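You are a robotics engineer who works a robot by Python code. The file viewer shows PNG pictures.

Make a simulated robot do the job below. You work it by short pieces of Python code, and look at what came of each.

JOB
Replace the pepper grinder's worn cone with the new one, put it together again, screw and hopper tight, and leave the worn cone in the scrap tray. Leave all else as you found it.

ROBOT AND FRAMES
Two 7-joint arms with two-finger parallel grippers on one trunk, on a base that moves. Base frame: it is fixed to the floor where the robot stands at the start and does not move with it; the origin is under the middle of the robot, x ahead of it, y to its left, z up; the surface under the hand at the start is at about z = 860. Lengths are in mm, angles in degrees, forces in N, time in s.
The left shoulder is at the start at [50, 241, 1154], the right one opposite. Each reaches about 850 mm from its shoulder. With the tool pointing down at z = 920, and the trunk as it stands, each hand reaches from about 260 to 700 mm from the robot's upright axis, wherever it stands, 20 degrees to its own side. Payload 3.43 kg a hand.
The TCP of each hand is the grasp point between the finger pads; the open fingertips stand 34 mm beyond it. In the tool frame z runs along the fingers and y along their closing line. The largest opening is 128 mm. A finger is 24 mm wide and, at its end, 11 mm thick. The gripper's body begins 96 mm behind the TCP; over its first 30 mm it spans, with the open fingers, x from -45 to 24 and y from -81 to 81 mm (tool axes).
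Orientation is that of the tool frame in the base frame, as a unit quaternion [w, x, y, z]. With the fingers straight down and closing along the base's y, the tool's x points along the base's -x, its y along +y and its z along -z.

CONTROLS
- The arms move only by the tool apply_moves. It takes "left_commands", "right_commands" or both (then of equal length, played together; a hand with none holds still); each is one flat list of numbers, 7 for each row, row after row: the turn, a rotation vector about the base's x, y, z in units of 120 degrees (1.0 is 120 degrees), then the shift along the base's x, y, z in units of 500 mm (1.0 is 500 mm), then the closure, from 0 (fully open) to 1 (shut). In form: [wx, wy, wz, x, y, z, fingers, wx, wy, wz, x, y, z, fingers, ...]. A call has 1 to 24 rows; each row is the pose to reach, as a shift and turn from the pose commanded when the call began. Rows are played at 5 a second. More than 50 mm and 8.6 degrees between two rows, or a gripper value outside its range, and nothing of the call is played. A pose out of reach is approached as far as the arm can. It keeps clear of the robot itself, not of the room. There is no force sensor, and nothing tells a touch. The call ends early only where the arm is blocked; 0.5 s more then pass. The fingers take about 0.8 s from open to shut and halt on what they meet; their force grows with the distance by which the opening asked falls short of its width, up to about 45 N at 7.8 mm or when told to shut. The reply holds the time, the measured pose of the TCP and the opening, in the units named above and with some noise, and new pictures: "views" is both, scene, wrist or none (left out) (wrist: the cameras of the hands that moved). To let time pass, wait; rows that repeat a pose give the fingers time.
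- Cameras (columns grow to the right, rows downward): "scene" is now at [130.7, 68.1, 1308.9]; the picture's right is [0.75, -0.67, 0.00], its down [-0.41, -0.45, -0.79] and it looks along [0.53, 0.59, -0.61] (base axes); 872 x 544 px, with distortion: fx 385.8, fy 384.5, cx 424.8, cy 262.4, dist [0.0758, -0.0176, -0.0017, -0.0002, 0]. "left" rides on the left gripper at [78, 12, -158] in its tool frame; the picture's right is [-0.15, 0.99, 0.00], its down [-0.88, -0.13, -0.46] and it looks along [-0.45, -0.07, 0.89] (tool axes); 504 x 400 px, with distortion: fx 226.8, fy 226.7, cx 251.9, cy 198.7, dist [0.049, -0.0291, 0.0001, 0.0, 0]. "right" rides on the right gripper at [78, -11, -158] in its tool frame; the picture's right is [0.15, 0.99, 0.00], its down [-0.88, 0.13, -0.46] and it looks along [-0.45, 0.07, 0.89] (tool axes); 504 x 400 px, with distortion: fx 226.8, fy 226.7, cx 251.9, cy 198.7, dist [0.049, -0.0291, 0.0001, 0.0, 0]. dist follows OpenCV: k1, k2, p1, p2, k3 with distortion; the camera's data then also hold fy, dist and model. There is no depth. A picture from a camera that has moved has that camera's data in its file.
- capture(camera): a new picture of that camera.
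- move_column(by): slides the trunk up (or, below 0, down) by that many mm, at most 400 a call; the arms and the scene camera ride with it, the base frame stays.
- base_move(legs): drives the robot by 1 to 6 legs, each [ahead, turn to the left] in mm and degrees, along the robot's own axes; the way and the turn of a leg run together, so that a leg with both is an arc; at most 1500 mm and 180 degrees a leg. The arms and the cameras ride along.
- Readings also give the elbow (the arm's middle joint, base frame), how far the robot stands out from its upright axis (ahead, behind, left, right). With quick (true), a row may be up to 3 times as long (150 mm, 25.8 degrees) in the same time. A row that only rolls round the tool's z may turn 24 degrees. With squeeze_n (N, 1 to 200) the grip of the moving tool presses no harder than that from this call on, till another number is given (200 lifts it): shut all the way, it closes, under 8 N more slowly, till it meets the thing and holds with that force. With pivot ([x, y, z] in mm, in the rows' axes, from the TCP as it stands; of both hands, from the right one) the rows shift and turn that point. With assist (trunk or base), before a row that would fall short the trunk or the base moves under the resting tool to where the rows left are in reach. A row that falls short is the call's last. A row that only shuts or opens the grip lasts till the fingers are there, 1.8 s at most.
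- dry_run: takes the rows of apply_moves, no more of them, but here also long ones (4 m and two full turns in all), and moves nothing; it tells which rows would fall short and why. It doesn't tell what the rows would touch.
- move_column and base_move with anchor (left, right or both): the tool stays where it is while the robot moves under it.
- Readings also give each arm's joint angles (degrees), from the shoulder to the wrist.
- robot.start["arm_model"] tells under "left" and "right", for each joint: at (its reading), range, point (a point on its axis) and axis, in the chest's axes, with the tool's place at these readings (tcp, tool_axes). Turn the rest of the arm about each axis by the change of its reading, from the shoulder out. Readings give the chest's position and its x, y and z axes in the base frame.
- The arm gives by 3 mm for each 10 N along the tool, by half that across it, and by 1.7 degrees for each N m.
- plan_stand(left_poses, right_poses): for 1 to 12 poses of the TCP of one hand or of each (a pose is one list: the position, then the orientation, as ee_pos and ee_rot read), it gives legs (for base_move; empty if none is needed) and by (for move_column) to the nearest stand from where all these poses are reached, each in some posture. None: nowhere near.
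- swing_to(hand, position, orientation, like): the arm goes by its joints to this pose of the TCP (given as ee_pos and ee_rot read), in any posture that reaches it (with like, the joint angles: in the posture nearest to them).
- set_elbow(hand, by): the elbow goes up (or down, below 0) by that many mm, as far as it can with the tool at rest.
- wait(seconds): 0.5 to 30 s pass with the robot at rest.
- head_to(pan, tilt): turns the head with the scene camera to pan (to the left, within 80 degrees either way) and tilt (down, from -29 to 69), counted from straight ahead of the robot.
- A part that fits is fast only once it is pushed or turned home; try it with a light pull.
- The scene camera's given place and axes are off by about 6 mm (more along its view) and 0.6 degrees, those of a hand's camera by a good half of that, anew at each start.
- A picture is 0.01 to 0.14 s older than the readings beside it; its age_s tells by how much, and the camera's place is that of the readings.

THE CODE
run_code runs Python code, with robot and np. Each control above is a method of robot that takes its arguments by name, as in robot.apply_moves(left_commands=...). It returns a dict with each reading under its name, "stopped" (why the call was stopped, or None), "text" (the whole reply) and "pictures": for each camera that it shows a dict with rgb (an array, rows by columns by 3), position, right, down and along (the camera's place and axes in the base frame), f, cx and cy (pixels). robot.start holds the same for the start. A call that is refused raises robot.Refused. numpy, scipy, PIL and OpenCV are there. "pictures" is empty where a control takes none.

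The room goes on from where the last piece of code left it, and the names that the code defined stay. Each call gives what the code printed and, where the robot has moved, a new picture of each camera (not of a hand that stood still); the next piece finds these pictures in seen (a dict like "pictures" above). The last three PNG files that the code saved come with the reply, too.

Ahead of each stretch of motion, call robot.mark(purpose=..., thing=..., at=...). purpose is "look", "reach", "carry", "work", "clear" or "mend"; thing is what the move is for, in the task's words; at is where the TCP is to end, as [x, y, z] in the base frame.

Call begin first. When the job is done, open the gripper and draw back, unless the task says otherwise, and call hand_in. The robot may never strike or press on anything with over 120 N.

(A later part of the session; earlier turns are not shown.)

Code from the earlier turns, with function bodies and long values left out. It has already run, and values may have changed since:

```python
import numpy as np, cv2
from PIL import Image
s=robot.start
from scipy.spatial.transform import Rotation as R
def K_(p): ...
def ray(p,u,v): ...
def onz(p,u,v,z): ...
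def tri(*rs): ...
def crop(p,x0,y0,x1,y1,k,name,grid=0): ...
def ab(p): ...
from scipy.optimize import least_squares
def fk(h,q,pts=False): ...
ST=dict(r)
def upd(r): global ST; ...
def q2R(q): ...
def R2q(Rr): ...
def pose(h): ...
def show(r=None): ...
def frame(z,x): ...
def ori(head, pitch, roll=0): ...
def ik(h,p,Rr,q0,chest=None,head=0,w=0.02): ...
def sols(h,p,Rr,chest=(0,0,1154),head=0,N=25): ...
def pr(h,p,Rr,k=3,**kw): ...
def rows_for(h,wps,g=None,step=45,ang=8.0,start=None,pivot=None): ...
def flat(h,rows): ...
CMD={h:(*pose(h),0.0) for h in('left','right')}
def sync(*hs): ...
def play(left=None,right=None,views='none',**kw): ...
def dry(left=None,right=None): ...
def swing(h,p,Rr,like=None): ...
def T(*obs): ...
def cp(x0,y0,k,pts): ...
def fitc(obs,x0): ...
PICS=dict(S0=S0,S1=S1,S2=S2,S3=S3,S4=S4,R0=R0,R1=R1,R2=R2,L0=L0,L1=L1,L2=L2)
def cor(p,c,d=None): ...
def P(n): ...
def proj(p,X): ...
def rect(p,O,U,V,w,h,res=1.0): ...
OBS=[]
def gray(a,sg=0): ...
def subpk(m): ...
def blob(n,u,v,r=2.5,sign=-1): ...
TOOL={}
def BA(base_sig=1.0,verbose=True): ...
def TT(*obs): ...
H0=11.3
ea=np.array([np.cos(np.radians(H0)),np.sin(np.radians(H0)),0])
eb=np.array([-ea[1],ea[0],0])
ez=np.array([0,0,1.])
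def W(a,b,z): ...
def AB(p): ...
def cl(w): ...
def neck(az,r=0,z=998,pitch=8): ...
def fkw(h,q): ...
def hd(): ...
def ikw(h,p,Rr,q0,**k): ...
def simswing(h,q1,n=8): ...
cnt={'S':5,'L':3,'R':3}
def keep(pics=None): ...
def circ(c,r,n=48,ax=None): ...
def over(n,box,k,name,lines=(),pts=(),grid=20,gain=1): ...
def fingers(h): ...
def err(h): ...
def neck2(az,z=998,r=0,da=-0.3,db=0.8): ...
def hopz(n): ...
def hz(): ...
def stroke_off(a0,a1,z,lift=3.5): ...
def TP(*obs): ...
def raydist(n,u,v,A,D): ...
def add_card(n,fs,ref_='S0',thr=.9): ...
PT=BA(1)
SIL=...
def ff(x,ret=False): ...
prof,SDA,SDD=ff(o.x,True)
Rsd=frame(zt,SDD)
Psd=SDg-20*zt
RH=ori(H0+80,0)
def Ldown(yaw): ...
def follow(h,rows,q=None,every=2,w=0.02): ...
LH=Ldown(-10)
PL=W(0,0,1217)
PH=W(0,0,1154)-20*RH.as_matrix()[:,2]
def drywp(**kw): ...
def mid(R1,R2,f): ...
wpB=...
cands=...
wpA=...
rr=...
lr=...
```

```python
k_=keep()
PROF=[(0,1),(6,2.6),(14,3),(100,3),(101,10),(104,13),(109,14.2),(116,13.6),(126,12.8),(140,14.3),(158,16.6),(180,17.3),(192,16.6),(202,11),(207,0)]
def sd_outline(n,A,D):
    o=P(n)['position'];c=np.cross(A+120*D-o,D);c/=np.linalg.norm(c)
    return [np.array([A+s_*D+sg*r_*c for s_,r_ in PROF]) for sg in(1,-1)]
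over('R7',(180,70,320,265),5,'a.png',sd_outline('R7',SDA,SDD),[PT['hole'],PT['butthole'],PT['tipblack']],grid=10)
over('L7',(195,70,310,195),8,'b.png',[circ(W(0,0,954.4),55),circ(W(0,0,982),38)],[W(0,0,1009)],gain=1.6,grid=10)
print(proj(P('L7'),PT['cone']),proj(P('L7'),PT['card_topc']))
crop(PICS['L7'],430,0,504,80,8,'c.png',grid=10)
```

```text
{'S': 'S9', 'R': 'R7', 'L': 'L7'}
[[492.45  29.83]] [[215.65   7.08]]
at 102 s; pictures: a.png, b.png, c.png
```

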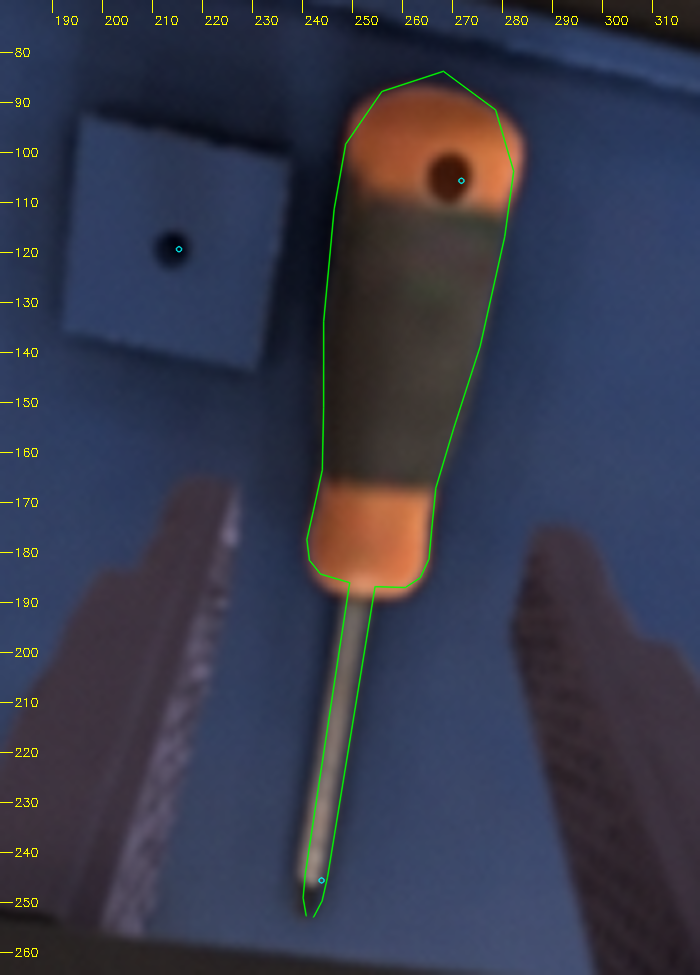

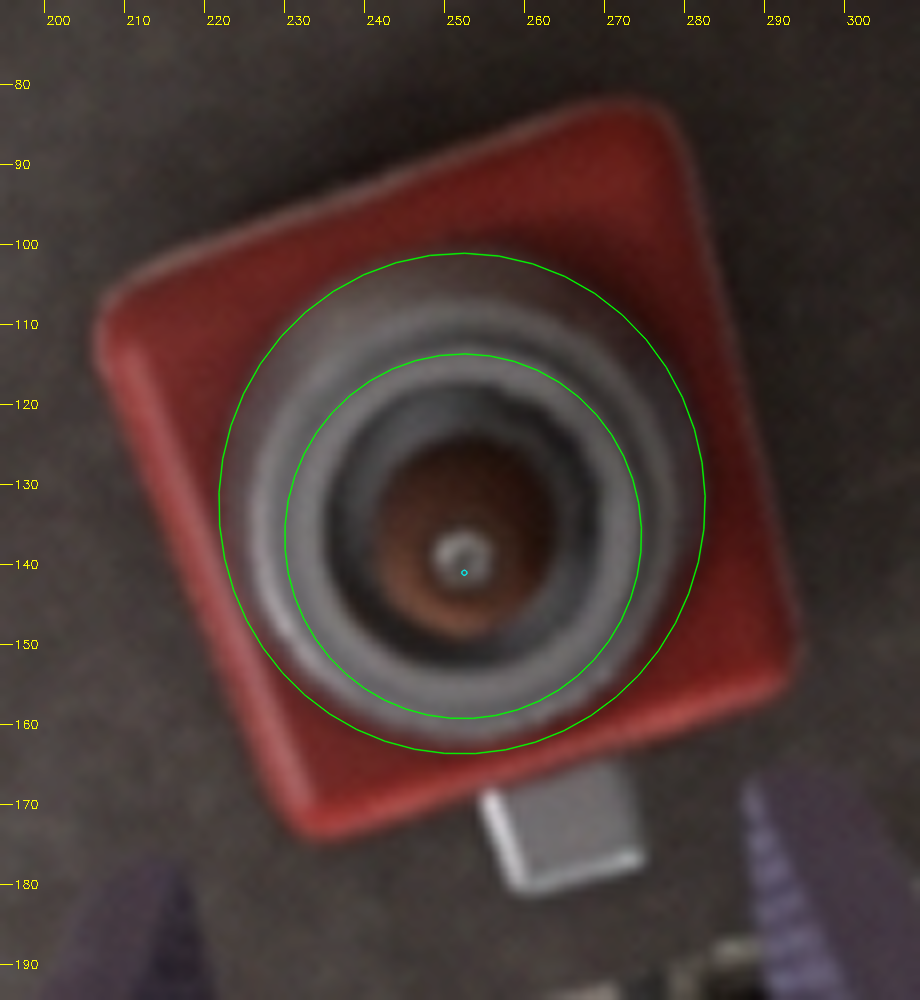

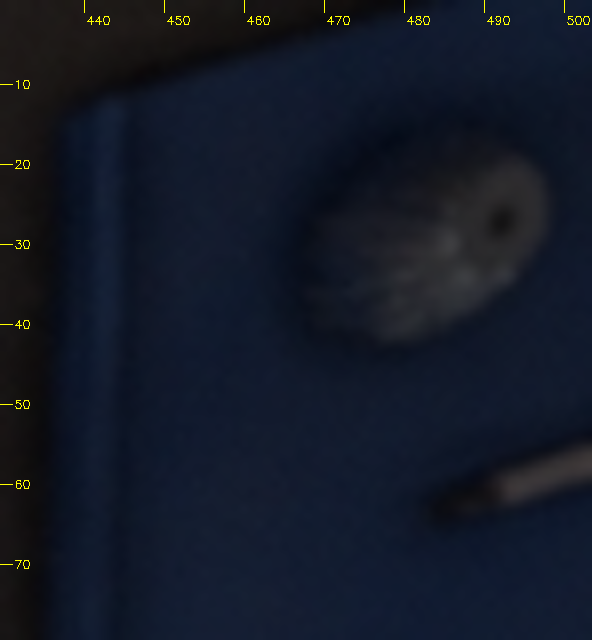

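```python
OBS+=[('R7','hole',*blob('R7',214,119.5,4.5),.3),('R7','butthole',269.6,105.2,.6),('R7','tipblack',241.7,247,.6),('L7','cone',*blob('L7',492.2,27,2.2),.35),('L7','tipblack',491.5,60.8,.7),
      ('L7','screw0',252.4,139.5,.4),('S9','screw0',356.4,288.6,.4),('S8','screw0',356.4,288.6,.4),('L6','screw0',243.6,91.8,.6)]
add_card('S9',['grinder','screw','ustten','topc','icon'])
PT=BA(1);print({k:AB(PT[k]) for k in('cone','hole','tipblack','butthole','screw0')})
SIL.append(('R7',(180,70,5),[(308,545),(431,555),(322,480),(433,490),(327,320),(480,335),(346,170),(515,190)]))
o=least_squares(ff,[-33,874,-27,882]);print(o.x,o.fun);prof,SDA,SDD=ff(o.x,True);print(raydist('R7',241,253,SDA,SDD))
```

```text
S9 grinder -0.6 -0.6 0.95 | S9 screw -0.6 -0.5 0.98 | S9 ustten -0.1 -0.4 0.94 | S9 topc -0.2 -0.3 0.97 | S9 icon -0.5 -0.0 0.97 | 
S [ 6.61 -5.37 -3.97 -0.49  0.17 -0.31] +- [0.76 0.7  0.38 0.05 0.07 0.03]
L [-2.71 -0.23 -1.15  0.73  0.15  0.24] +- [0.77 0.85 0.52 0.12 0.07 0.04]
R [-1.1  -3.2  -3.14 -0.16 -0.35  0.21] +- [0.45 0.39 0.49 0.05 0.06 0.06]
base [-0.81  0.04  0.  ] [0.28 0.42 0.03]
S0 rms 0.19 []
S1 rms 0.26 []
S2 rms 0.24 []
S3 rms 0.15 []
S4 rms 0.23 []
R0 rms 0.17 []
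R1 rms 0.37 []
R2 rms 0.25 []
L1 rms 0.2 []
L2 rms 0.39 []
R3 rms 0.21 []
L6 rms 0.55 [('screw0', [-0.8, 0.4])]
R5 rms 0.92 [('hole', [-1.0, 0.8])]
S8 rms 0.21 []
R6 rms 0.37 [('tipblack', [0.3, -0.9])]
S9 rms 0.3 [('screw0', [0.3, -0.8])]
R7 rms 0.78 [('tipblack', [0.8, -1.7])]
L7 rms 1.04 [('cone', [0.0, 1.1]), ('tipblack', [0.3, 2.3])]
{'cone': array([  27.69, -443.01,  900.07]), 'hole': array([  20.06, -617.85,  886.25]), 'tipblack': array([ -34.55, -465.99,  876.52]), 'butthole': array([ -30.4 , -640.9 ,  900.13]), 'screw0': array([   0.33,    0.65, 1005.98])}
[-34.7  873.99 -26.75 885.11] [-0.13 -0.38 -0.33 -0.37 -0.45 -0.42  0.52 -0.33 -0.05  0.15 -0.42  0.25  0.09  0.01  0.71  1.38  0.4  -0.67 -0.08 -0.11 -0.65  0.08 -0.04  0.
 -0.88  0.4   0.72  1.19 -0.33 -0.77]
(np.float64(-0.6082668984466001), np.float64(-0.2168197498297529))
at 102 s; pictures: none, as the robot has not moved
```

```python
SDg=SDA+124*SDD
zt=-ez-SDD*(-ez@SDD);zt/=np.linalg.norm(zt)
Rsd=frame(zt,SDD);Psd=SDg-22*zt
print(AB(Psd+34*zt))
r=play(right=rows_for('right',[(Psd+15*ez,Rsd,cl(48),2),(Psd,Rsd,cl(44),2),(None,None,1.0,1)]));print(err('right'));GRIP_SD=pose('right')
k_=keep({'right':robot.capture(camera='right')['pictures']['right']})
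robot.mark(purpose="carry",thing="screwdriver (to the left hand)",at=PH.tolist())
r=play(right=rows_for('right',[(Psd+15*ez,Rsd,1.0,1),(Psd+90*ez,Rsd,1.0,2)]));print(err('right'))
r=upd(robot.set_elbow(hand='left',by=100));show();print(err('left'))
```

```text
[ -29.76 -576.38  868.89]
(array([ 0.8,  0.4, -1.6]), array([-0.13,  0.36, -0.1 ]), 27.5)
{'R': 'R8'}
(array([0.4, 0.4, 1.3]), array([-0.13,  0.36, -0.1 ]), 27.5)
t 106.9 stopped None
left [473.7, 600.3, 1218.1] z [ 0.  0. -1.] x [1.   0.02 0.  ] w 62.4 q [134.9, 23.0, -124.3, 70.3, 132.2, -93.3, -154.1] elb [194.3, 714.4, 1422.2]
right [558.4, 31.5, 993.8] z [ 0.01 -0.06 -1.  ] x [ 0.23 -0.97  0.06] w 27.5 q [63.0, 56.0, -50.2, 89.8, -108.3, 107.8, 113.3] elb [315.6, -115.9, 1150.7]
base [2.9, 317.9, 11.3] out [614.0, 280.0, 422.0, 560.0] chest [2.1, 318.9, 1224.4] [-396.0, 5.0]
(array([-1. ,  0.3,  1.1]), array([-0.  , -0.  , -0.04]), 62.4)
at 107 s; pictures: scene, right
```

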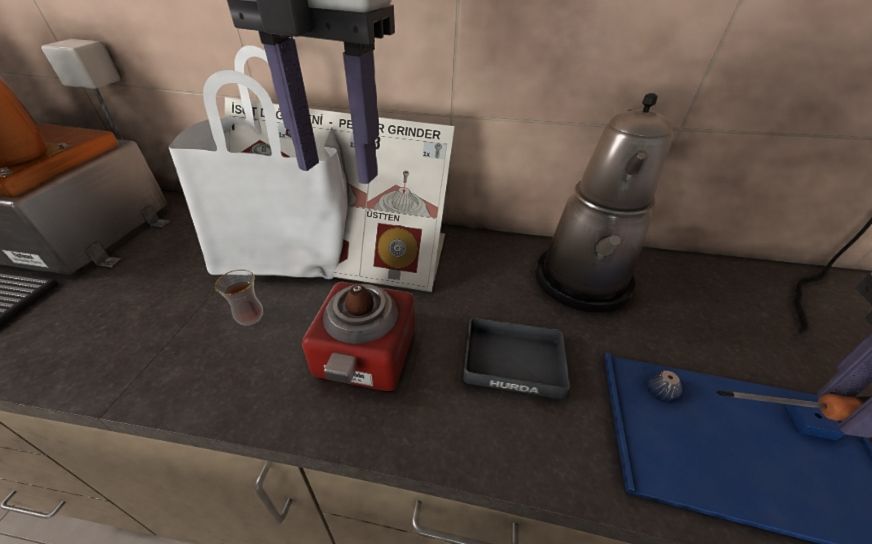

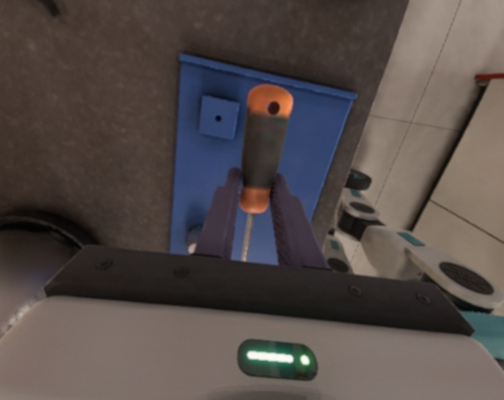

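```python
k_=keep({'right':seen['right'],'scene':seen['scene']})
pg,Rg=GRIP_SD
tipR=Rg.inv().apply(SDA-pg);dirR=Rg.inv().apply(SDD);print(tipR,dirR*100)
PH=W(0,0,1154)-20.4*RH.as_matrix()[:,2];xl=LH.as_matrix()[:,0]
rr=rows_for('right',[(W(-10,-360,1090),mid(Rsd,RH,.5),1),(W(-45,-160,1140),mid(Rsd,RH,.85),1),(PH-55*xl-35*eb,RH,1,3),(PH-45*xl,RH,1,2)])
print(len(rr),[np.round(AB(p+Rr.apply(tipR))).tolist() for p,Rr,g in rr[::3]])
if 'every' in dry(right=rr):
    r=play(right=rr);show();print(err('right'))
    pl=robot.capture(camera='left')['pictures']['left'];Image.fromarray(pl['rgb']).save('a.png')
```

```text
{'R': 'R9', 'S': 'S10'}
[-123.6     0.87   20.31] [100.    -0.14   0.07]
25 [[-43.0, -434.0, 973.0], [-63.0, -384.0, 989.0], [-75.0, -342.0, 1000.0], [-77.0, -303.0, 1007.0], [-81.0, -254.0, 1009.0], [-80.0, -196.0, 1012.0], [-71.0, -134.0, 1020.0], [-58.0, -54.0, 1027.0], [-43.0, 8.0, 1030.0]]
every row is in reach
t 112.8 stopped None
left [473.8, 600.8, 1218.0] z [-0.  0. -1.] x [1.   0.02 0.  ] w 62.4 q [134.8, 23.1, -124.2, 70.5, 132.0, -93.2, -154.0] elb [196.9, 713.7, 1420.6]
right [430.6, 582.2, 1151.0] z [-0.02  1.    0.  ] x [0. 0. 1.] w 27.7 q [81.7, 23.1, -93.3, 98.7, -134.8, -6.6, 36.0] elb [403.5, 48.7, 1181.8]
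base [2.9, 318.0, 11.3] out [614.0, 280.0, 422.0, 400.0] chest [2.1, 320.4, 1224.4] [-396.0, 5.0]
(array([ 1. ,  3.3, -3. ]), array([-0.  , -0.  ,  0.08]), 27.7)
at 113 s; pictures: scene, right, a.png
```

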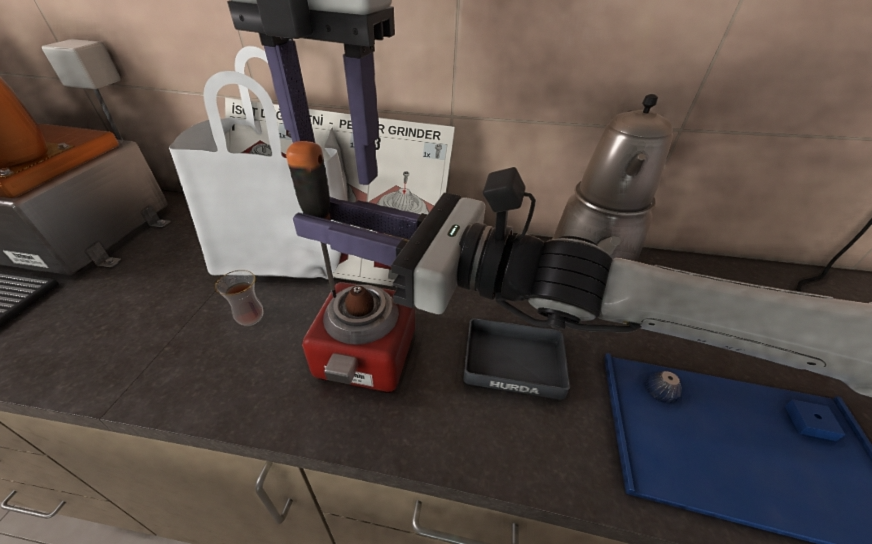

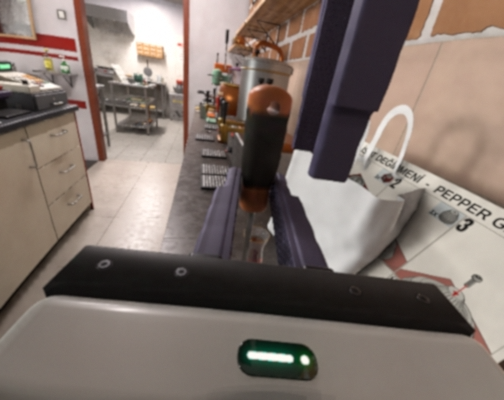

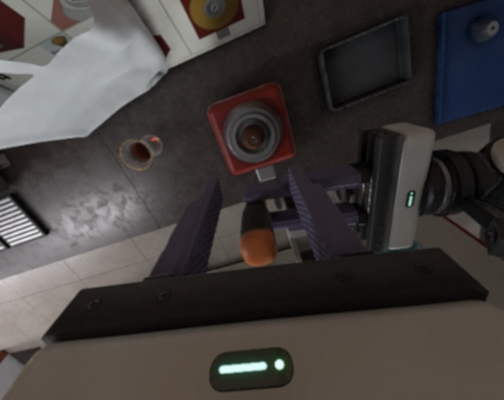

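```python
k_=keep({'right':seen['right'],'scene':seen['scene'],'left':pl})
p,Rr=pose('right');A=p+Rr.apply(tipR);D=Rr.apply(dirR)
over(k_['S'],(270,120,400,310),5,'a.png',sd_outline(k_['S'],A,D)+fingers('left'),grid=10,gain=1.3)
over(k_['R'],(215,60,370,265),5,'b.png',sd_outline(k_['R'],A,D)+fingers('left'),grid=10)
over(k_['L'],(200,150,340,280),6,'c.png',[circ(A+D*185,17.3),circ(A+D*160,16.7)]+fingers('left')+fingers('right'),grid=10,gain=2)
```

```text
{'R': 'R10', 'S': 'S11', 'L': 'L8'}
at 113 s; pictures: a.png, b.png, c.png
```

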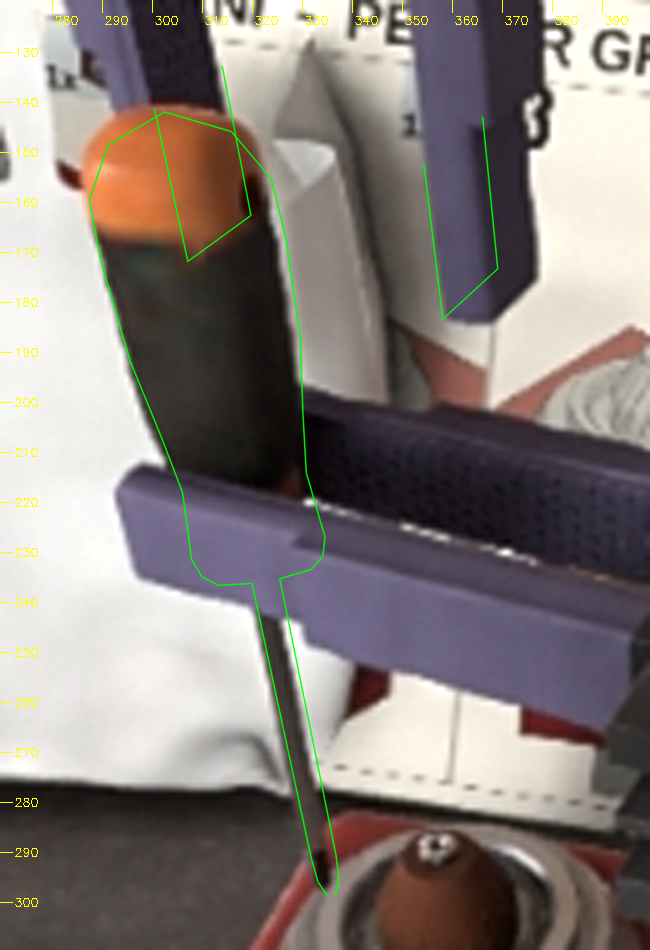

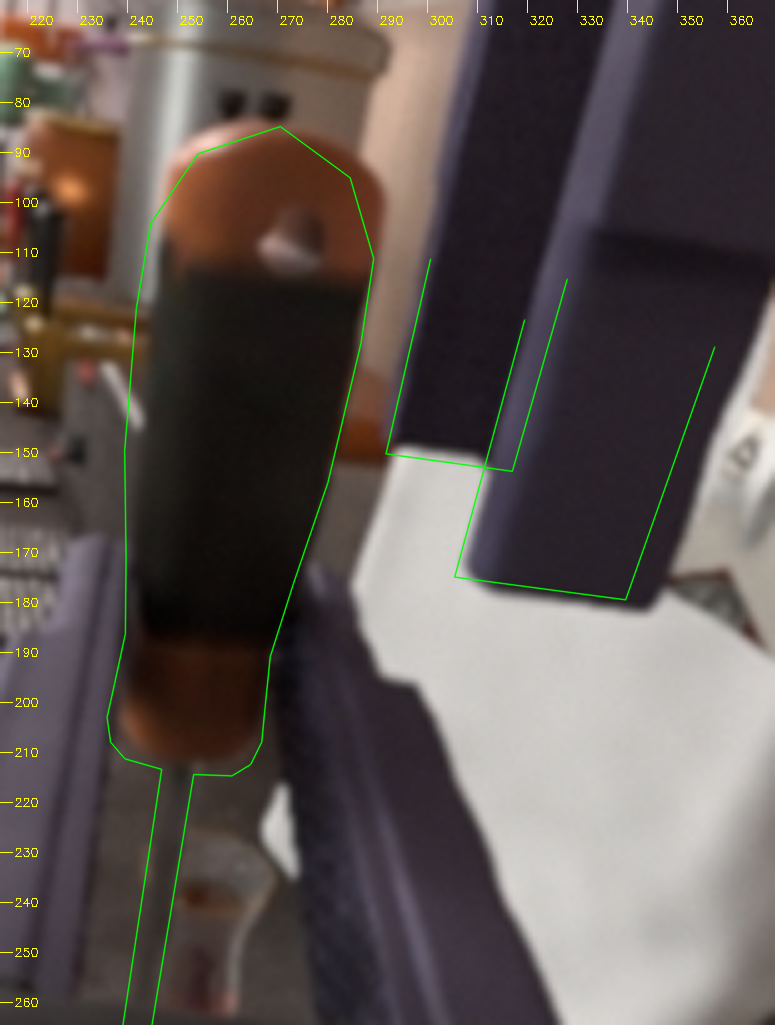

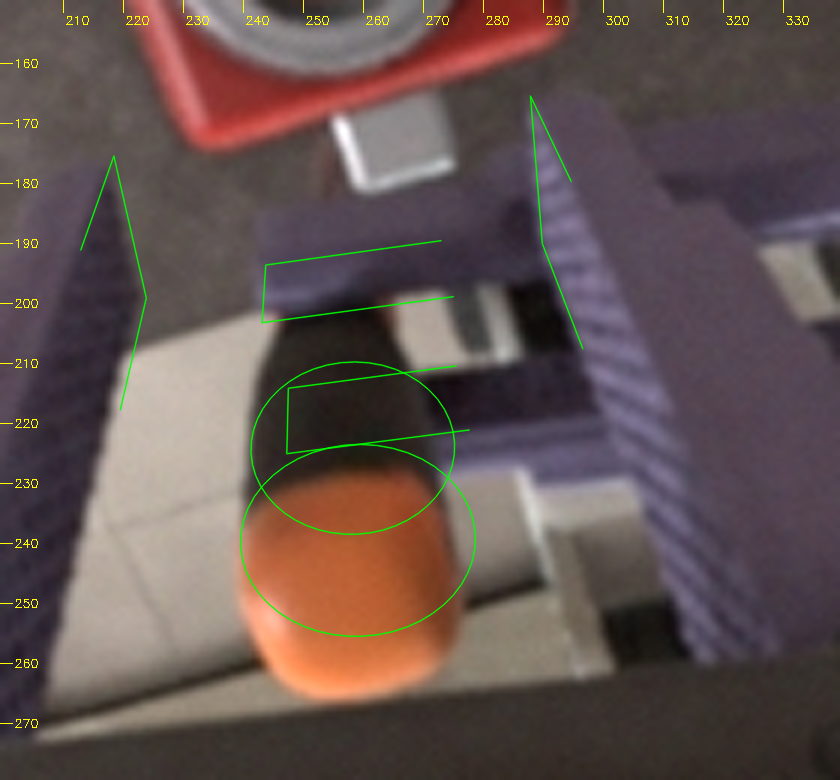

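```python
def fing(n,w):
    p,Rr=TOOL[n];w=w/2
    return [p+Rr.apply([[-12,sg*w,-30],[-12,sg*w,34],[12,sg*w,34],[12,sg*w,-30]]) for sg in(1,-1)]
over('R7',(185,150,325,260),7,'a.png',fing('R7',52.8),grid=10,gain=2)
over('R9',(185,150,325,260),7,'b.png',fing('R9',27.5),grid=10,gain=2)
over('L7',(185,150,325,260),7,'c.png',fing('L7',62.4),grid=10,gain=2.5)
```

```text
at 113 s; pictures: a.png, b.png, c.png
```

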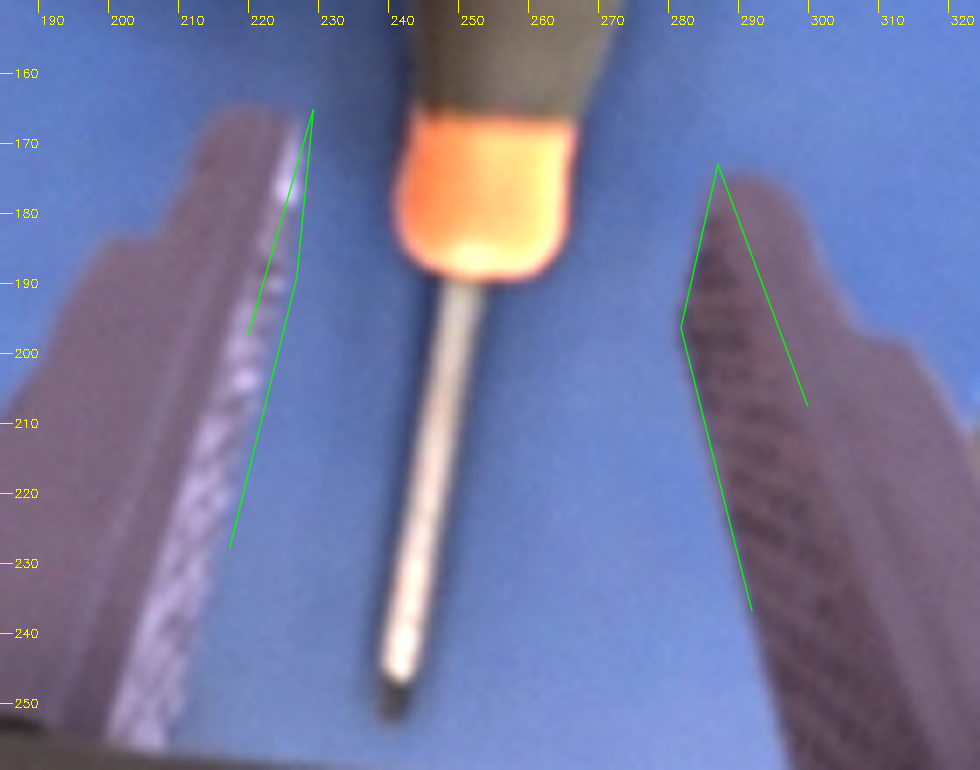

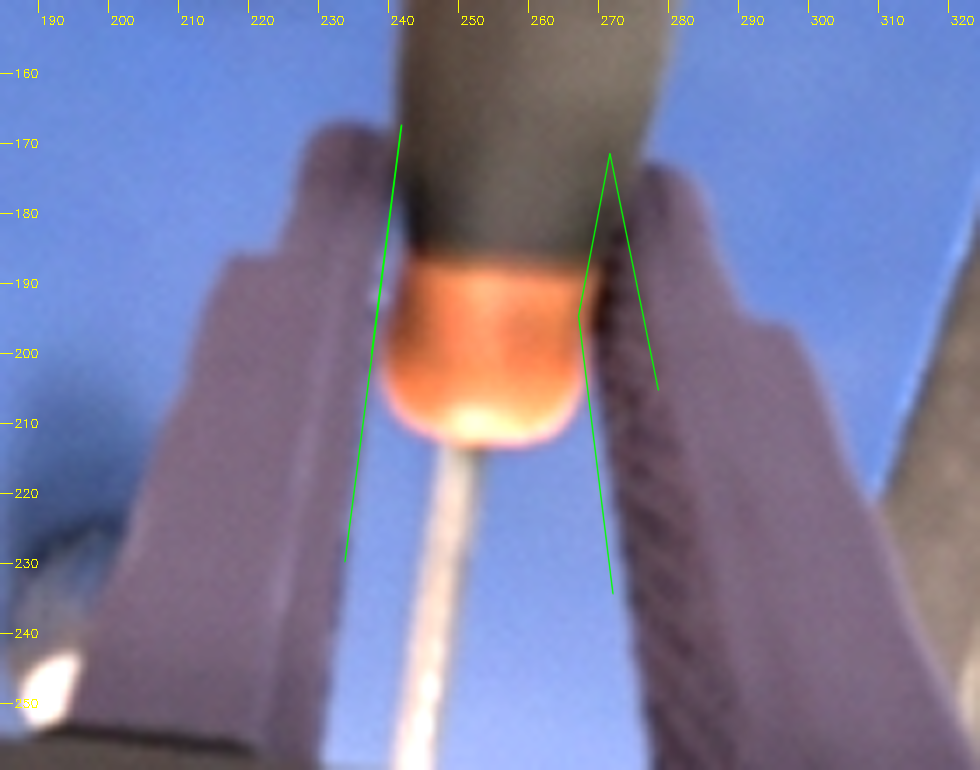

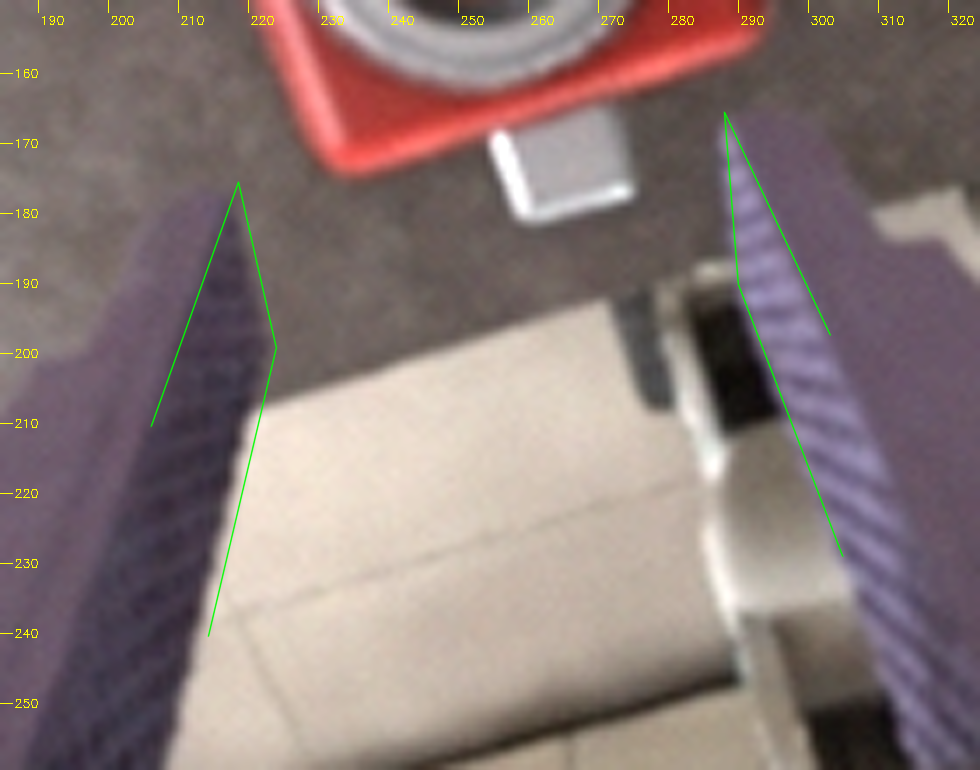

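```python
from scipy.ndimage import gaussian_filter1d as gf1
def rad(s_): return np.interp(s_,*np.array(PROF).T)
def section(n,A,D,s_,r0=None,span=3.5,along=3,dr=1.2):
    p=P(n);X=A+s_*D;c=np.cross(X-p['position'],D);c/=np.linalg.norm(c);r0=rad(s_) if r0 is None else r0
    t=np.arange(-(r0+span+3),r0+span+3,.1);al=np.linspace(-along,along,7)
    pts=X+t[None,:,None]*c+al[:,None,None]*D
    uv=proj(p,pts.reshape(-1,3)).reshape(7,-1,2).astype(np.float32)
    v=cv2.remap(p['rgb'].astype(np.float32),uv[...,0],uv[...,1],cv2.INTER_CUBIC).mean(0)
    g=np.linalg.norm(gf1(v,3,axis=0,order=1),axis=1);best=(-1,)
    for rr_ in np.arange(r0-dr,r0+dr+.01,.1):
        cs=np.arange(-span,span,.05);sc=np.sqrt(np.interp(cs-rr_,t,g)*np.interp(cs+rr_,t,g));i=sc.argmax()
        if sc[i]>best[0]:best=(sc[i],cs[i],rr_)
    return X+best[1]*c,c,best
def fit_axis(A,D,spec,verbose=True):
    M=[]
    for n,ss in spec:
        for s_ in ss:
            X,c,b=section(n,A,D,s_);M.append((n,s_,c,b[1],b[2],b[0]))
    e1=np.cross(D,[0.3,0.9,0.1]);e1/=np.linalg.norm(e1);e2=np.cross(D,e1)
    J=np.array([[c@e1*(1-s_/200),c@e2*(1-s_/200),c@e1*s_/200,c@e2*s_/200] for n,s_,c,*_ in M]);y=np.array([m[3] for m in M])
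    o=least_squares(lambda x:np.r_[J@x-y,x*.03],np.zeros(4),loss='soft_l1',f_scale=.3);x=o.x
    if verbose: print([(m[0],m[1],round(m[3],1),round(m[4],1),round(float(e),1)) for m,e in zip(M,o.fun)])
    A2=A+x[0]*e1+x[1]*e2;B=A+200*D+x[2]*e1+x[3]*e2;D2=(B-A2)/np.linalg.norm(B-A2);return A2,D2
A2,D2=fit_axis(A,D,[('S11',[20,30,40,50,60,165,175,185,192]),('R10',[60,70,80,90,150,160,170,180,192]),('L8',[170,180,190])])
print(Rr.inv().apply(A2-p),Rr.inv().apply(D2)*100,Rr.inv().apply(A2+185*D2-p))
p9,R9_=TOOL['R9'];A3,D3=fit_axis(p9+R9_.apply(tipR),R9_.apply(dirR),[('R9',[55,65,75,85,150,160,170,180,192]),('S10',[20,35,50,65,80,110])])
print(R9_.inv().apply(A3-p9),R9_.inv().apply(D3)*100,R9_.inv().apply(A3+185*D3-p9))
```

```text
[('S11', 20, np.float64(-0.8), np.float64(2.0), -0.6), ('S11', 30, np.float64(-1.4), np.float64(3.1), 0.0), ('S11', 40, np.float64(-1.4), np.float64(2.8), 0.1), ('S11', 50, np.float64(-1.4), np.float64(2.8), 0.1), ('S11', 60, np.float64(-1.3), np.float64(2.8), 0.1), ('S11', 165, np.float64(-1.0), np.float64(16.2), 0.1), ('S11', 175, np.float64(-0.9), np.float64(16.3), 0.1), ('S11', 185, np.float64(-1.0), np.float64(16.3), 0.3), ('S11', 192, np.float64(-1.0), np.float64(16.5), 0.3), ('R10', 60, np.float64(0.9), np.float64(2.1), -0.0), ('R10', 70, np.float64(0.9), np.float64(2.1), -0.0), ('R10', 80, np.float64(0.6), np.float64(2.6), 0.3), ('R10', 90, np.float64(0.9), np.float64(2.0), -0.0), ('R10', 150, np.float64(1.1), np.float64(15.3), -0.3), ('R10', 160, np.float64(1.2), np.float64(15.5), -0.4), ('R10', 170, np.float64(-0.3), np.float64(17.2), 1.2), ('R10', 180, np.float64(1.1), np.float64(16.1), -0.2), ('R10', 192, np.float64(1.2), np.float64(15.9), -0.3), ('L8', 170, np.float64(1.9), np.float64(15.8), 0.0), ('L8', 180, np.float64(1.7), np.float64(16.1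), 0.2), ('L8', 190, np.float64(1.2), np.float64(15.5), 0.6)]
[-123.6     1.93   23.11] [100.    -0.17  -0.47] [61.39  1.62 22.25]
[('R9', 55, np.float64(-1.4), np.float64(2.5), -0.2), ('R9', 65, np.float64(-1.5), np.float64(2.5), -0.0), ('R9', 75, np.float64(-1.6), np.float64(2.4), 0.2), ('R9', 85, np.float64(-1.5), np.float64(2.4), 0.2), ('R9', 150, np.float64(-0.3), np.float64(15.6), -0.1), ('R9', 160, np.float64(-0.2), np.float64(15.8), -0.1), ('R9', 170, np.float64(-0.1), np.float64(15.8), -0.1), ('R9', 180, np.float64(-0.0), np.float64(16.1), -0.1), ('R9', 192, np.float64(-0.2), np.float64(16.9), 0.3), ('S10', 20, np.float64(-0.0), np.float64(3.1), -0.0), ('S10', 35, np.float64(-0.1), np.float64(3.1), 0.0), ('S10', 50, np.float64(-0.1), np.float64(3.1), -0.0), ('S10', 65, np.float64(-0.2), np.float64(3.2), 0.0), ('S10', 80, np.float64(-0.3), np.float64(3.2), 0.0), ('S10', 110, np.float64(-0.4), np.float64(13.6), -0.0)]
[-123.61   -1.25   23.31] [99.97  0.97 -2.11] [61.34  0.54 19.41]
at 113 s; pictures: none, as the robot has not moved
```

```python
def mount(p,pp,Rr): 
    M=np.array([p['right'],p['down'],p['along']]).T
    return Rr.inv().apply(np.array(p['position'])-pp),np.degrees((Rr.inv()*R.from_matrix(M)).as_rotvec())
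for n in TOOL: print(n,*mount(PICS[n],*TOOL[n]))
for h in('left','right'):
    print(h,'start',*mount(s['pictures'][h],np.array(s[h+'_ee_pos']),q2R(s[h+'_ee_rot'])))
    for i in range(4):
        r=robot.capture(camera=h);print(r['t'],r.get(h+'_ee_pos'),r.get(h+'_ee_rot'),r['pictures'][h]['position'],r.get('chest position'))
print(r['text'])
```

```text
R3 [  78.97  -11.4  -157.27] [-22.2  -19.29  79.91]
L3 [  76.06   11.78 -158.96] [-19.93 -23.05  96.34]
L4 [  77.86    9.04 -156.66] [-20.21 -23.26  96.3 ]
R4 [  79.02  -10.15 -157.78] [-22.27 -19.35  80.01]
L5 [  77.72    9.25 -156.73] [-20.13 -23.33  96.36]
L6 [  77.52    8.82 -156.84] [-20.14 -23.14  96.32]
R5 [  78.72  -11.79 -157.18] [-22.28 -19.27  79.89]
R6 [  77.53  -12.58 -158.61] [-22.39 -19.27  79.9 ]
R7 [  76.55  -12.79 -159.42] [-22.2  -19.31  79.98]
L7 [  77.68   10.41 -157.26] [-20.12 -23.1   96.32]
R8 [  76.74  -11.81 -161.23] [-22.22 -19.49  79.99]
R9 [  78.17  -11.78 -161.15] [-22.35 -19.38  79.93]
R10 [  80.1   -10.7  -158.29] [-22.4  -19.2   79.98]
L8 [  77.79   10.2  -157.22] [-20.21 -23.06  96.32]
left start [  75.6   12.1 -158. ] [-20.   -23.24  96.36]
Traceback (most recent call last):
  File "code53", line 9, in <module>
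    r=robot.capture(camera=h);print(r['t'],r.get(h+'_ee_pos'),r.get(h+'_ee_rot'),r['pictures'][h]['position'],r.get('chest position'))
                                    ~^^^^^
KeyError: 't'
at 113 s; pictures: none, as the robot has not moved
```

```python
np.set_printoptions(precision=3,suppress=True,linewidth=160)
def shift(a,b,box):
    x0,y0,x1,y1=box;A_=gray(a[y0:y1,x0:x1]);B_=gray(b[y0-3:y1+3,x0-3:x1+3])
    w=np.float32([[1,0,3],[0,1,3]]);cc,w=cv2.findTransformECC(A_,B_,w,cv2.MOTION_TRANSLATION,(3,100,1e-6),None,3);return w[:,2]-3
for n in ('S4','S5','S6','S7','S8','S9','S10','S11'):
    p=PICS[n];print(n,p['position'],p['along'],'pred',proj(P(n),PT['card_grinder'])[0]-proj(P('S4'),PT['card_grinder'])[0],'img',shift(PICS['S4']['rgb'],p['rgb'],(392,120,446,142)),
      'glass pred',proj(P(n),W(0,200,900))[0]-proj(P('S4'),W(0,200,900))[0],shift(PICS['S4']['rgb'],p['rgb'],(215,272,250,305)))
for n in ('L4','L5','L6','L7','L8'): print(n,PICS[n]['position'],PICS[n]['along'],TOOL[n][0])
for h in('left','right','scene'):
    for i in range(3):
        r=robot.capture(camera=h);print(h,r['pictures'][h]['position'],r['pictures'][h]['along'])
print(r['text'],r.keys())
```

```text
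S4 [ 154.4  369.1 1376.2] [ 0.704  0.303 -0.642] pred [0. 0.] img [0.005 0.029] glass pred [0. 0.] [0.04  0.032]
S5 [ 154.5  369.1 1376.7] [ 0.704  0.303 -0.642] pred [-0.061  0.251] img [-0.081  0.325] glass pred [0.012 0.212] [-0.012  0.193]
S6 [ 154.8  369.4 1375.6] [ 0.704  0.303 -0.642] pred [ 0.007 -0.44 ] img [ 0.228 -0.415] glass pred [-0.21  -0.215] [-0.11  -0.285]
S7 [ 154.8  368.4 1377.1] [ 0.704  0.304 -0.642] pred [-0.397  0.485] img [-0.349  0.59 ] glass pred [-0.162  0.468] [-0.169  0.492]
S8 [ 154.6  368.6 1377.1] [ 0.704  0.303 -0.642] pred [-0.285  0.524] img [-0.221  0.622] glass pred [-0.066  0.445] [0.028 0.412]
S9 [ 154.4  369.1 1374.9] [ 0.704  0.303 -0.642] pred [-0.034 -0.755] img [ 0.023 -0.749] glass pred [-0.271 -0.545] [-0.314 -0.49 ]
S10 [ 154.4  368.9 1375.9] [ 0.704  0.303 -0.642] pred [-0.126 -0.131] img [-0.139 -0.117] glass pred [-0.141 -0.074] [-0.14  -0.031]
S11 [ 154.5  369.1 1377.2] [ 0.704  0.303 -0.642] pred [-0.061  0.533] img [0.188 0.513] glass pred [0.102 0.417] [0.426 0.391]
L4 [ 222.2  539.7 1024.4] [ 0.836  0.229 -0.499] [370.  577.7 938.4]
L5 [ 222.1  539.8 1024.3] [ 0.836  0.229 -0.499] [370.  577.7 938.4]
L6 [ 222.1  540.  1024.5] [ 0.836  0.229 -0.5  ] [369.9 577.8 938.4]
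L7 [ 551.9  591.9 1375.1] [-0.454  0.054 -0.89 ] [ 473.7  600.6 1218. ]
L8 [ 551.8  592.  1375.2] [-0.452  0.055 -0.89 ] [ 473.8  600.8 1218. ]
left [ 551.8  592.  1375.2] [-0.452  0.055 -0.89 ]
left [ 551.8  592.  1375.2] [-0.452  0.055 -0.89 ]
left [ 551.8  592.  1375.2] [-0.452  0.055 -0.89 ]
right [ 423.7  423.7 1231.1] [ 0.047  0.892 -0.451]
right [ 423.7  423.7 1231.1] [ 0.047  0.892 -0.451]
right [ 423.7  423.7 1231.1] [ 0.047  0.892 -0.451]
scene [ 154.5  369.1 1377.2] [ 0.704  0.303 -0.642]
scene [ 154.5  369.1 1377.2] [ 0.704  0.303 -0.642]
scene [ 154.5  369.1 1377.2] [ 0.704  0.303 -0.642]
taken dict_keys(['stopped', 'text', 'taken', 'pictures'])
at 113 s; pictures: none, as the robot has not moved
```

```python
np.set_printoptions(precision=2,suppress=True,linewidth=160)
MR={}
for c in 'LR':
    rs=[TOOL[n][1].inv()*R.from_matrix(np.array([PICS[n]['right'],PICS[n]['down'],PICS[n]['along']]).T) for n in TOOL if n[0]==c]
    MR[c]=R.concatenate(rs).mean();print(MR[c].as_matrix().T.round(4).tolist())
MP={'L':np.array([78.0,11.5,-158.]),'R':np.array([78.0,-11.5,-158.])}
def tool_of(p,c):
    Rr=R.from_matrix(np.array([p['right'],p['down'],p['along']]).T)*MR[c].inv()
    return np.array(p['position'])-Rr.apply(MP[c]),Rr
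for n in PICS:
    if n[0] in 'LR':TOOL[n]=tool_of(PICS[n],n[0])
def keep(pics=None):
    pics=pics or seen;out={}
    for c,p in pics.items():
        k=c[0].upper();n=k+str(cnt[k]);cnt[k]+=1;PICS[n]=p;out[k]=n
        if k!='S':TOOL[n]=tool_of(p,k)
    return out
def snap(*cs):
    return keep({c:robot.capture(camera=c)['pictures'][c] for c in cs or('scene','left','right')})
def true(h): return tool_of(robot.capture(camera=h)['pictures'][h],h[0].upper())
def terr(h):
    p,Rr=true(h);p0,R0_,_=CMD[h]
    return np.round(AB(p)-AB(p0),1),np.round(R.from_euler('z',-H0,degrees=True).apply(np.degrees((Rr*R0_.inv()).as_rotvec())),2),ST[h+'_gripper_width']
print(terr('left'),terr('right'))
p,Rr=TOOL['R10']
print('in right tool',Rr.inv().apply(A2-p),Rr.inv().apply(D2)*100,Rr.inv().apply(A2+185*D2-p))
p9,R9_=TOOL['R9'];print(R9_.inv().apply(A3-p9),R9_.inv().apply(D3)*100,R9_.inv().apply(A3+185*D3-p9))
pl_,Rl_=TOOL['L8'];print('in left tool',Rl_.inv().apply(A2-pl_),Rl_.inv().apply(D2)*100,Rl_.inv().apply(A2+185*D2-pl_))
over('R9',(185,150,325,260),7,'a.png',fing('R9',27.5),grid=10,gain=2)
over('R10',(215,60,370,265),5,'b.png',sd_outline('R10',A2,D2)+fing('L8',62.4),grid=10,gain=1.5)
over('S11',(270,120,400,310),5,'c.png',sd_outline('S11',A2,D2)+fing('L8',62.4)+fing('R10',27.7),grid=10,gain=1.3)
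```

```text
[[-0.1452, 0.9894, -0.0014], [-0.8807, -0.1298, -0.4556], [-0.4509, -0.0649, 0.8902]]
[[0.1461, 0.9893, 0.001], [-0.8806, 0.1305, -0.4556], [-0.4508, 0.0657, 0.8902]]
(array([-0.9,  1.8,  0.2]), array([ 0.01,  0.01, -0.  ]), 62.4) (array([ 2.2,  2.8, -0.8]), array([ 0.02, -0.01, -0.08]), 27.7)
in right tool [-125.78    0.62   23.35] [100.    -0.15  -0.43] [59.22  0.33 22.56]
[-123.53   -1.01   26.73] [99.97  0.98 -2.25] [61.42  0.82 22.58]
in left tool [-41.45  -4.52 189.82] [  -0.18    0.45 -100.  ] [-41.78  -3.68   4.82]
at 113 s; pictures: a.png, b.png, c.png
```

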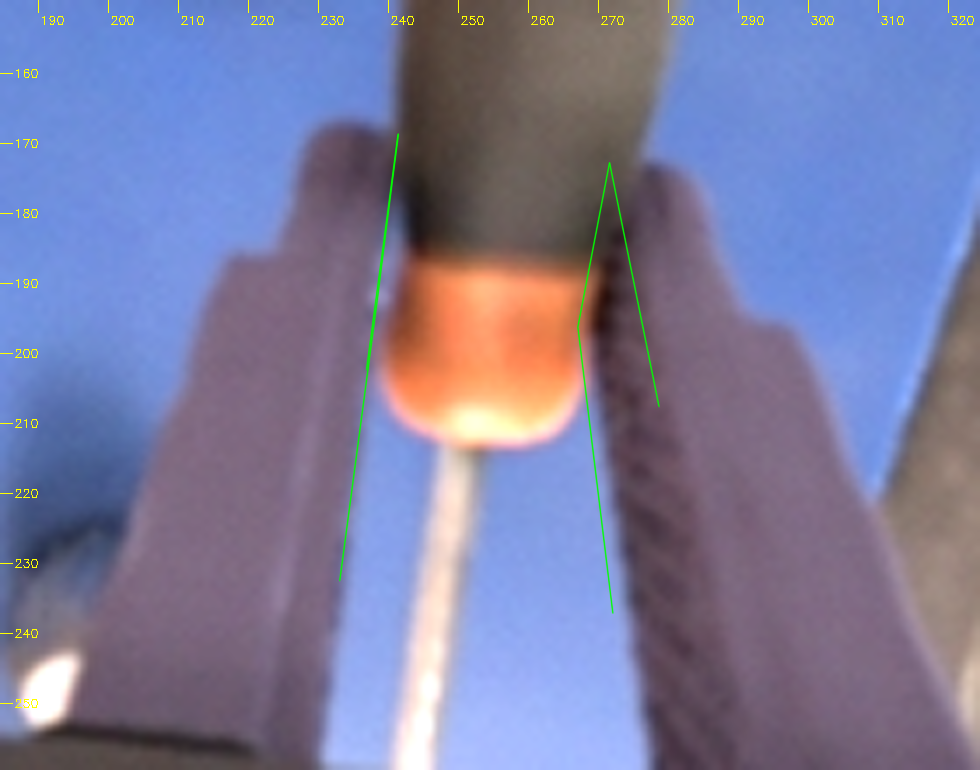

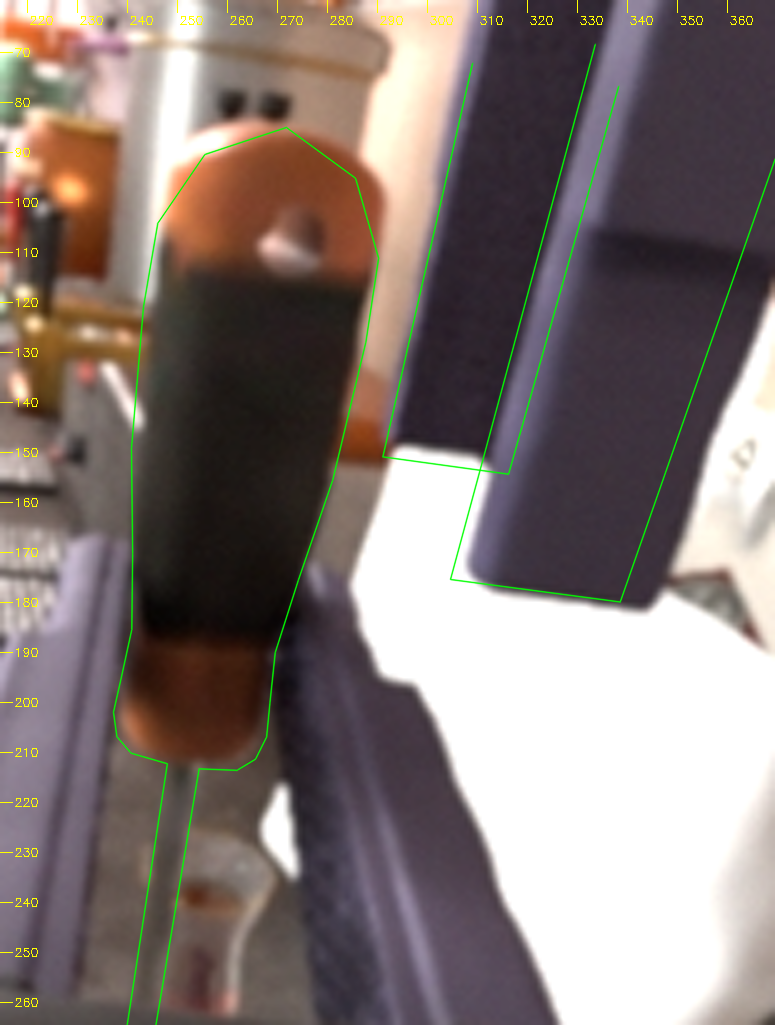

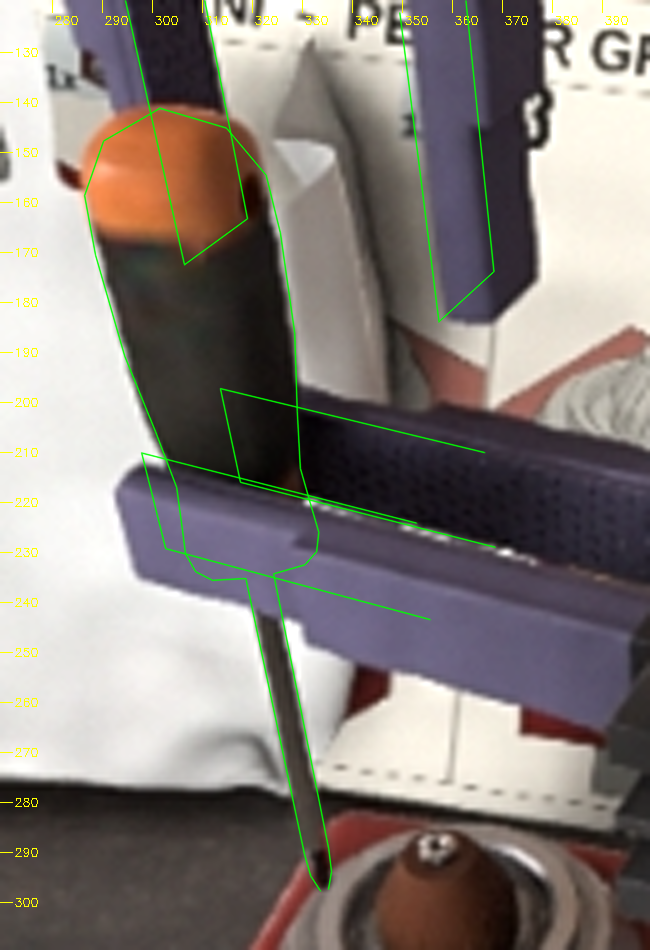

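```python
axR=np.array([59.2,0.1,22.5])
def hand_gap():
    pR,RR=true('right');pL,RL=true('left');return RL.inv().apply(pR+RR.apply(axR)-pL),RL
g,RL=hand_gap();print(g)
d=-RL.apply([g[0],g[1],g[2]-4])
p,Rr,_=CMD['right']
r=play(right=rows_for('right',[(p+d*.8,RH,1,2),(p+d,RH,1,2)]),left=rows_for('left',[(None,None,cl(48),4)]))
print(hand_gap()[0],terr('right'),terr('left'))
```

```text
[-42.02  -3.62   4.85]
[-1.64  0.69  3.17] (array([ 0.5,  2.5, -0. ]), array([ 0.09,  0.04, -0.37]), 27.7) (array([-0.6,  1.8,  0.2]), array([ 0.03, -0.01, -0.01]), 48.2)
at 114 s; pictures: scene, right, left
```

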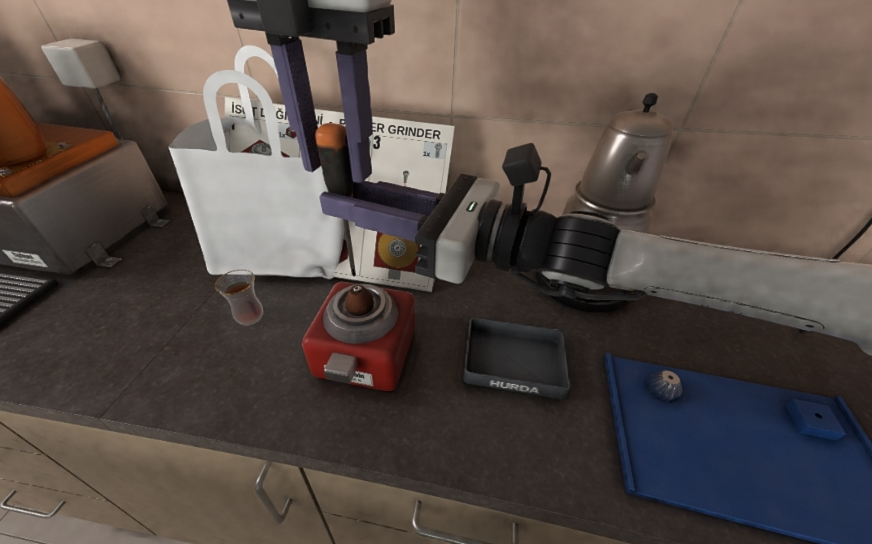

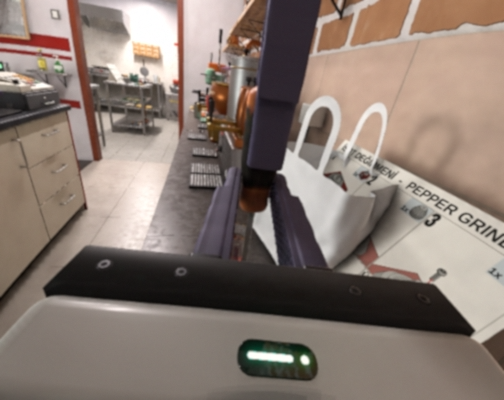

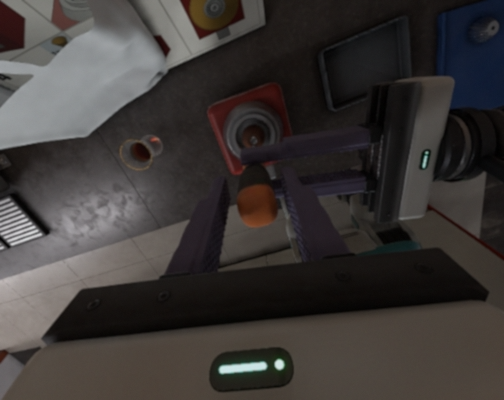

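```python
g,RL=hand_gap();p,Rr,_=CMD['right']
r=play(right=rows_for('right',[(p-RL.apply([g[0],g[1],0]),RH,1,1)]),left=rows_for('left',[(None,None,cl(42),1)]));g,RL=hand_gap();print(g,terr('right'))
if np.hypot(g[0],g[1])<1.0:
    r=play(left=rows_for('left',[(None,None,1.0,1)]));print(hand_gap()[0],terr('left'),terr('right'))
    HAND_R=true('right');HAND_L=true('left');HAND_Rcmd=CMD['right'];HAND_Lcmd=CMD['left']
```

```text
[-0.43  0.39  2.47] (array([0.1, 2.3, 0.6]), array([ 0.21,  0.  , -0.4 ]), 27.7)
[-0.7  -0.07  2.36] (array([-0.6,  1.4,  0. ]), array([-0.07,  0.04, -0.04]), 28.6) (array([-0.1,  2.4,  0.5]), array([ 0.19,  0.03, -0.39]), 27.7)
at 116 s; pictures: scene, right, left
```

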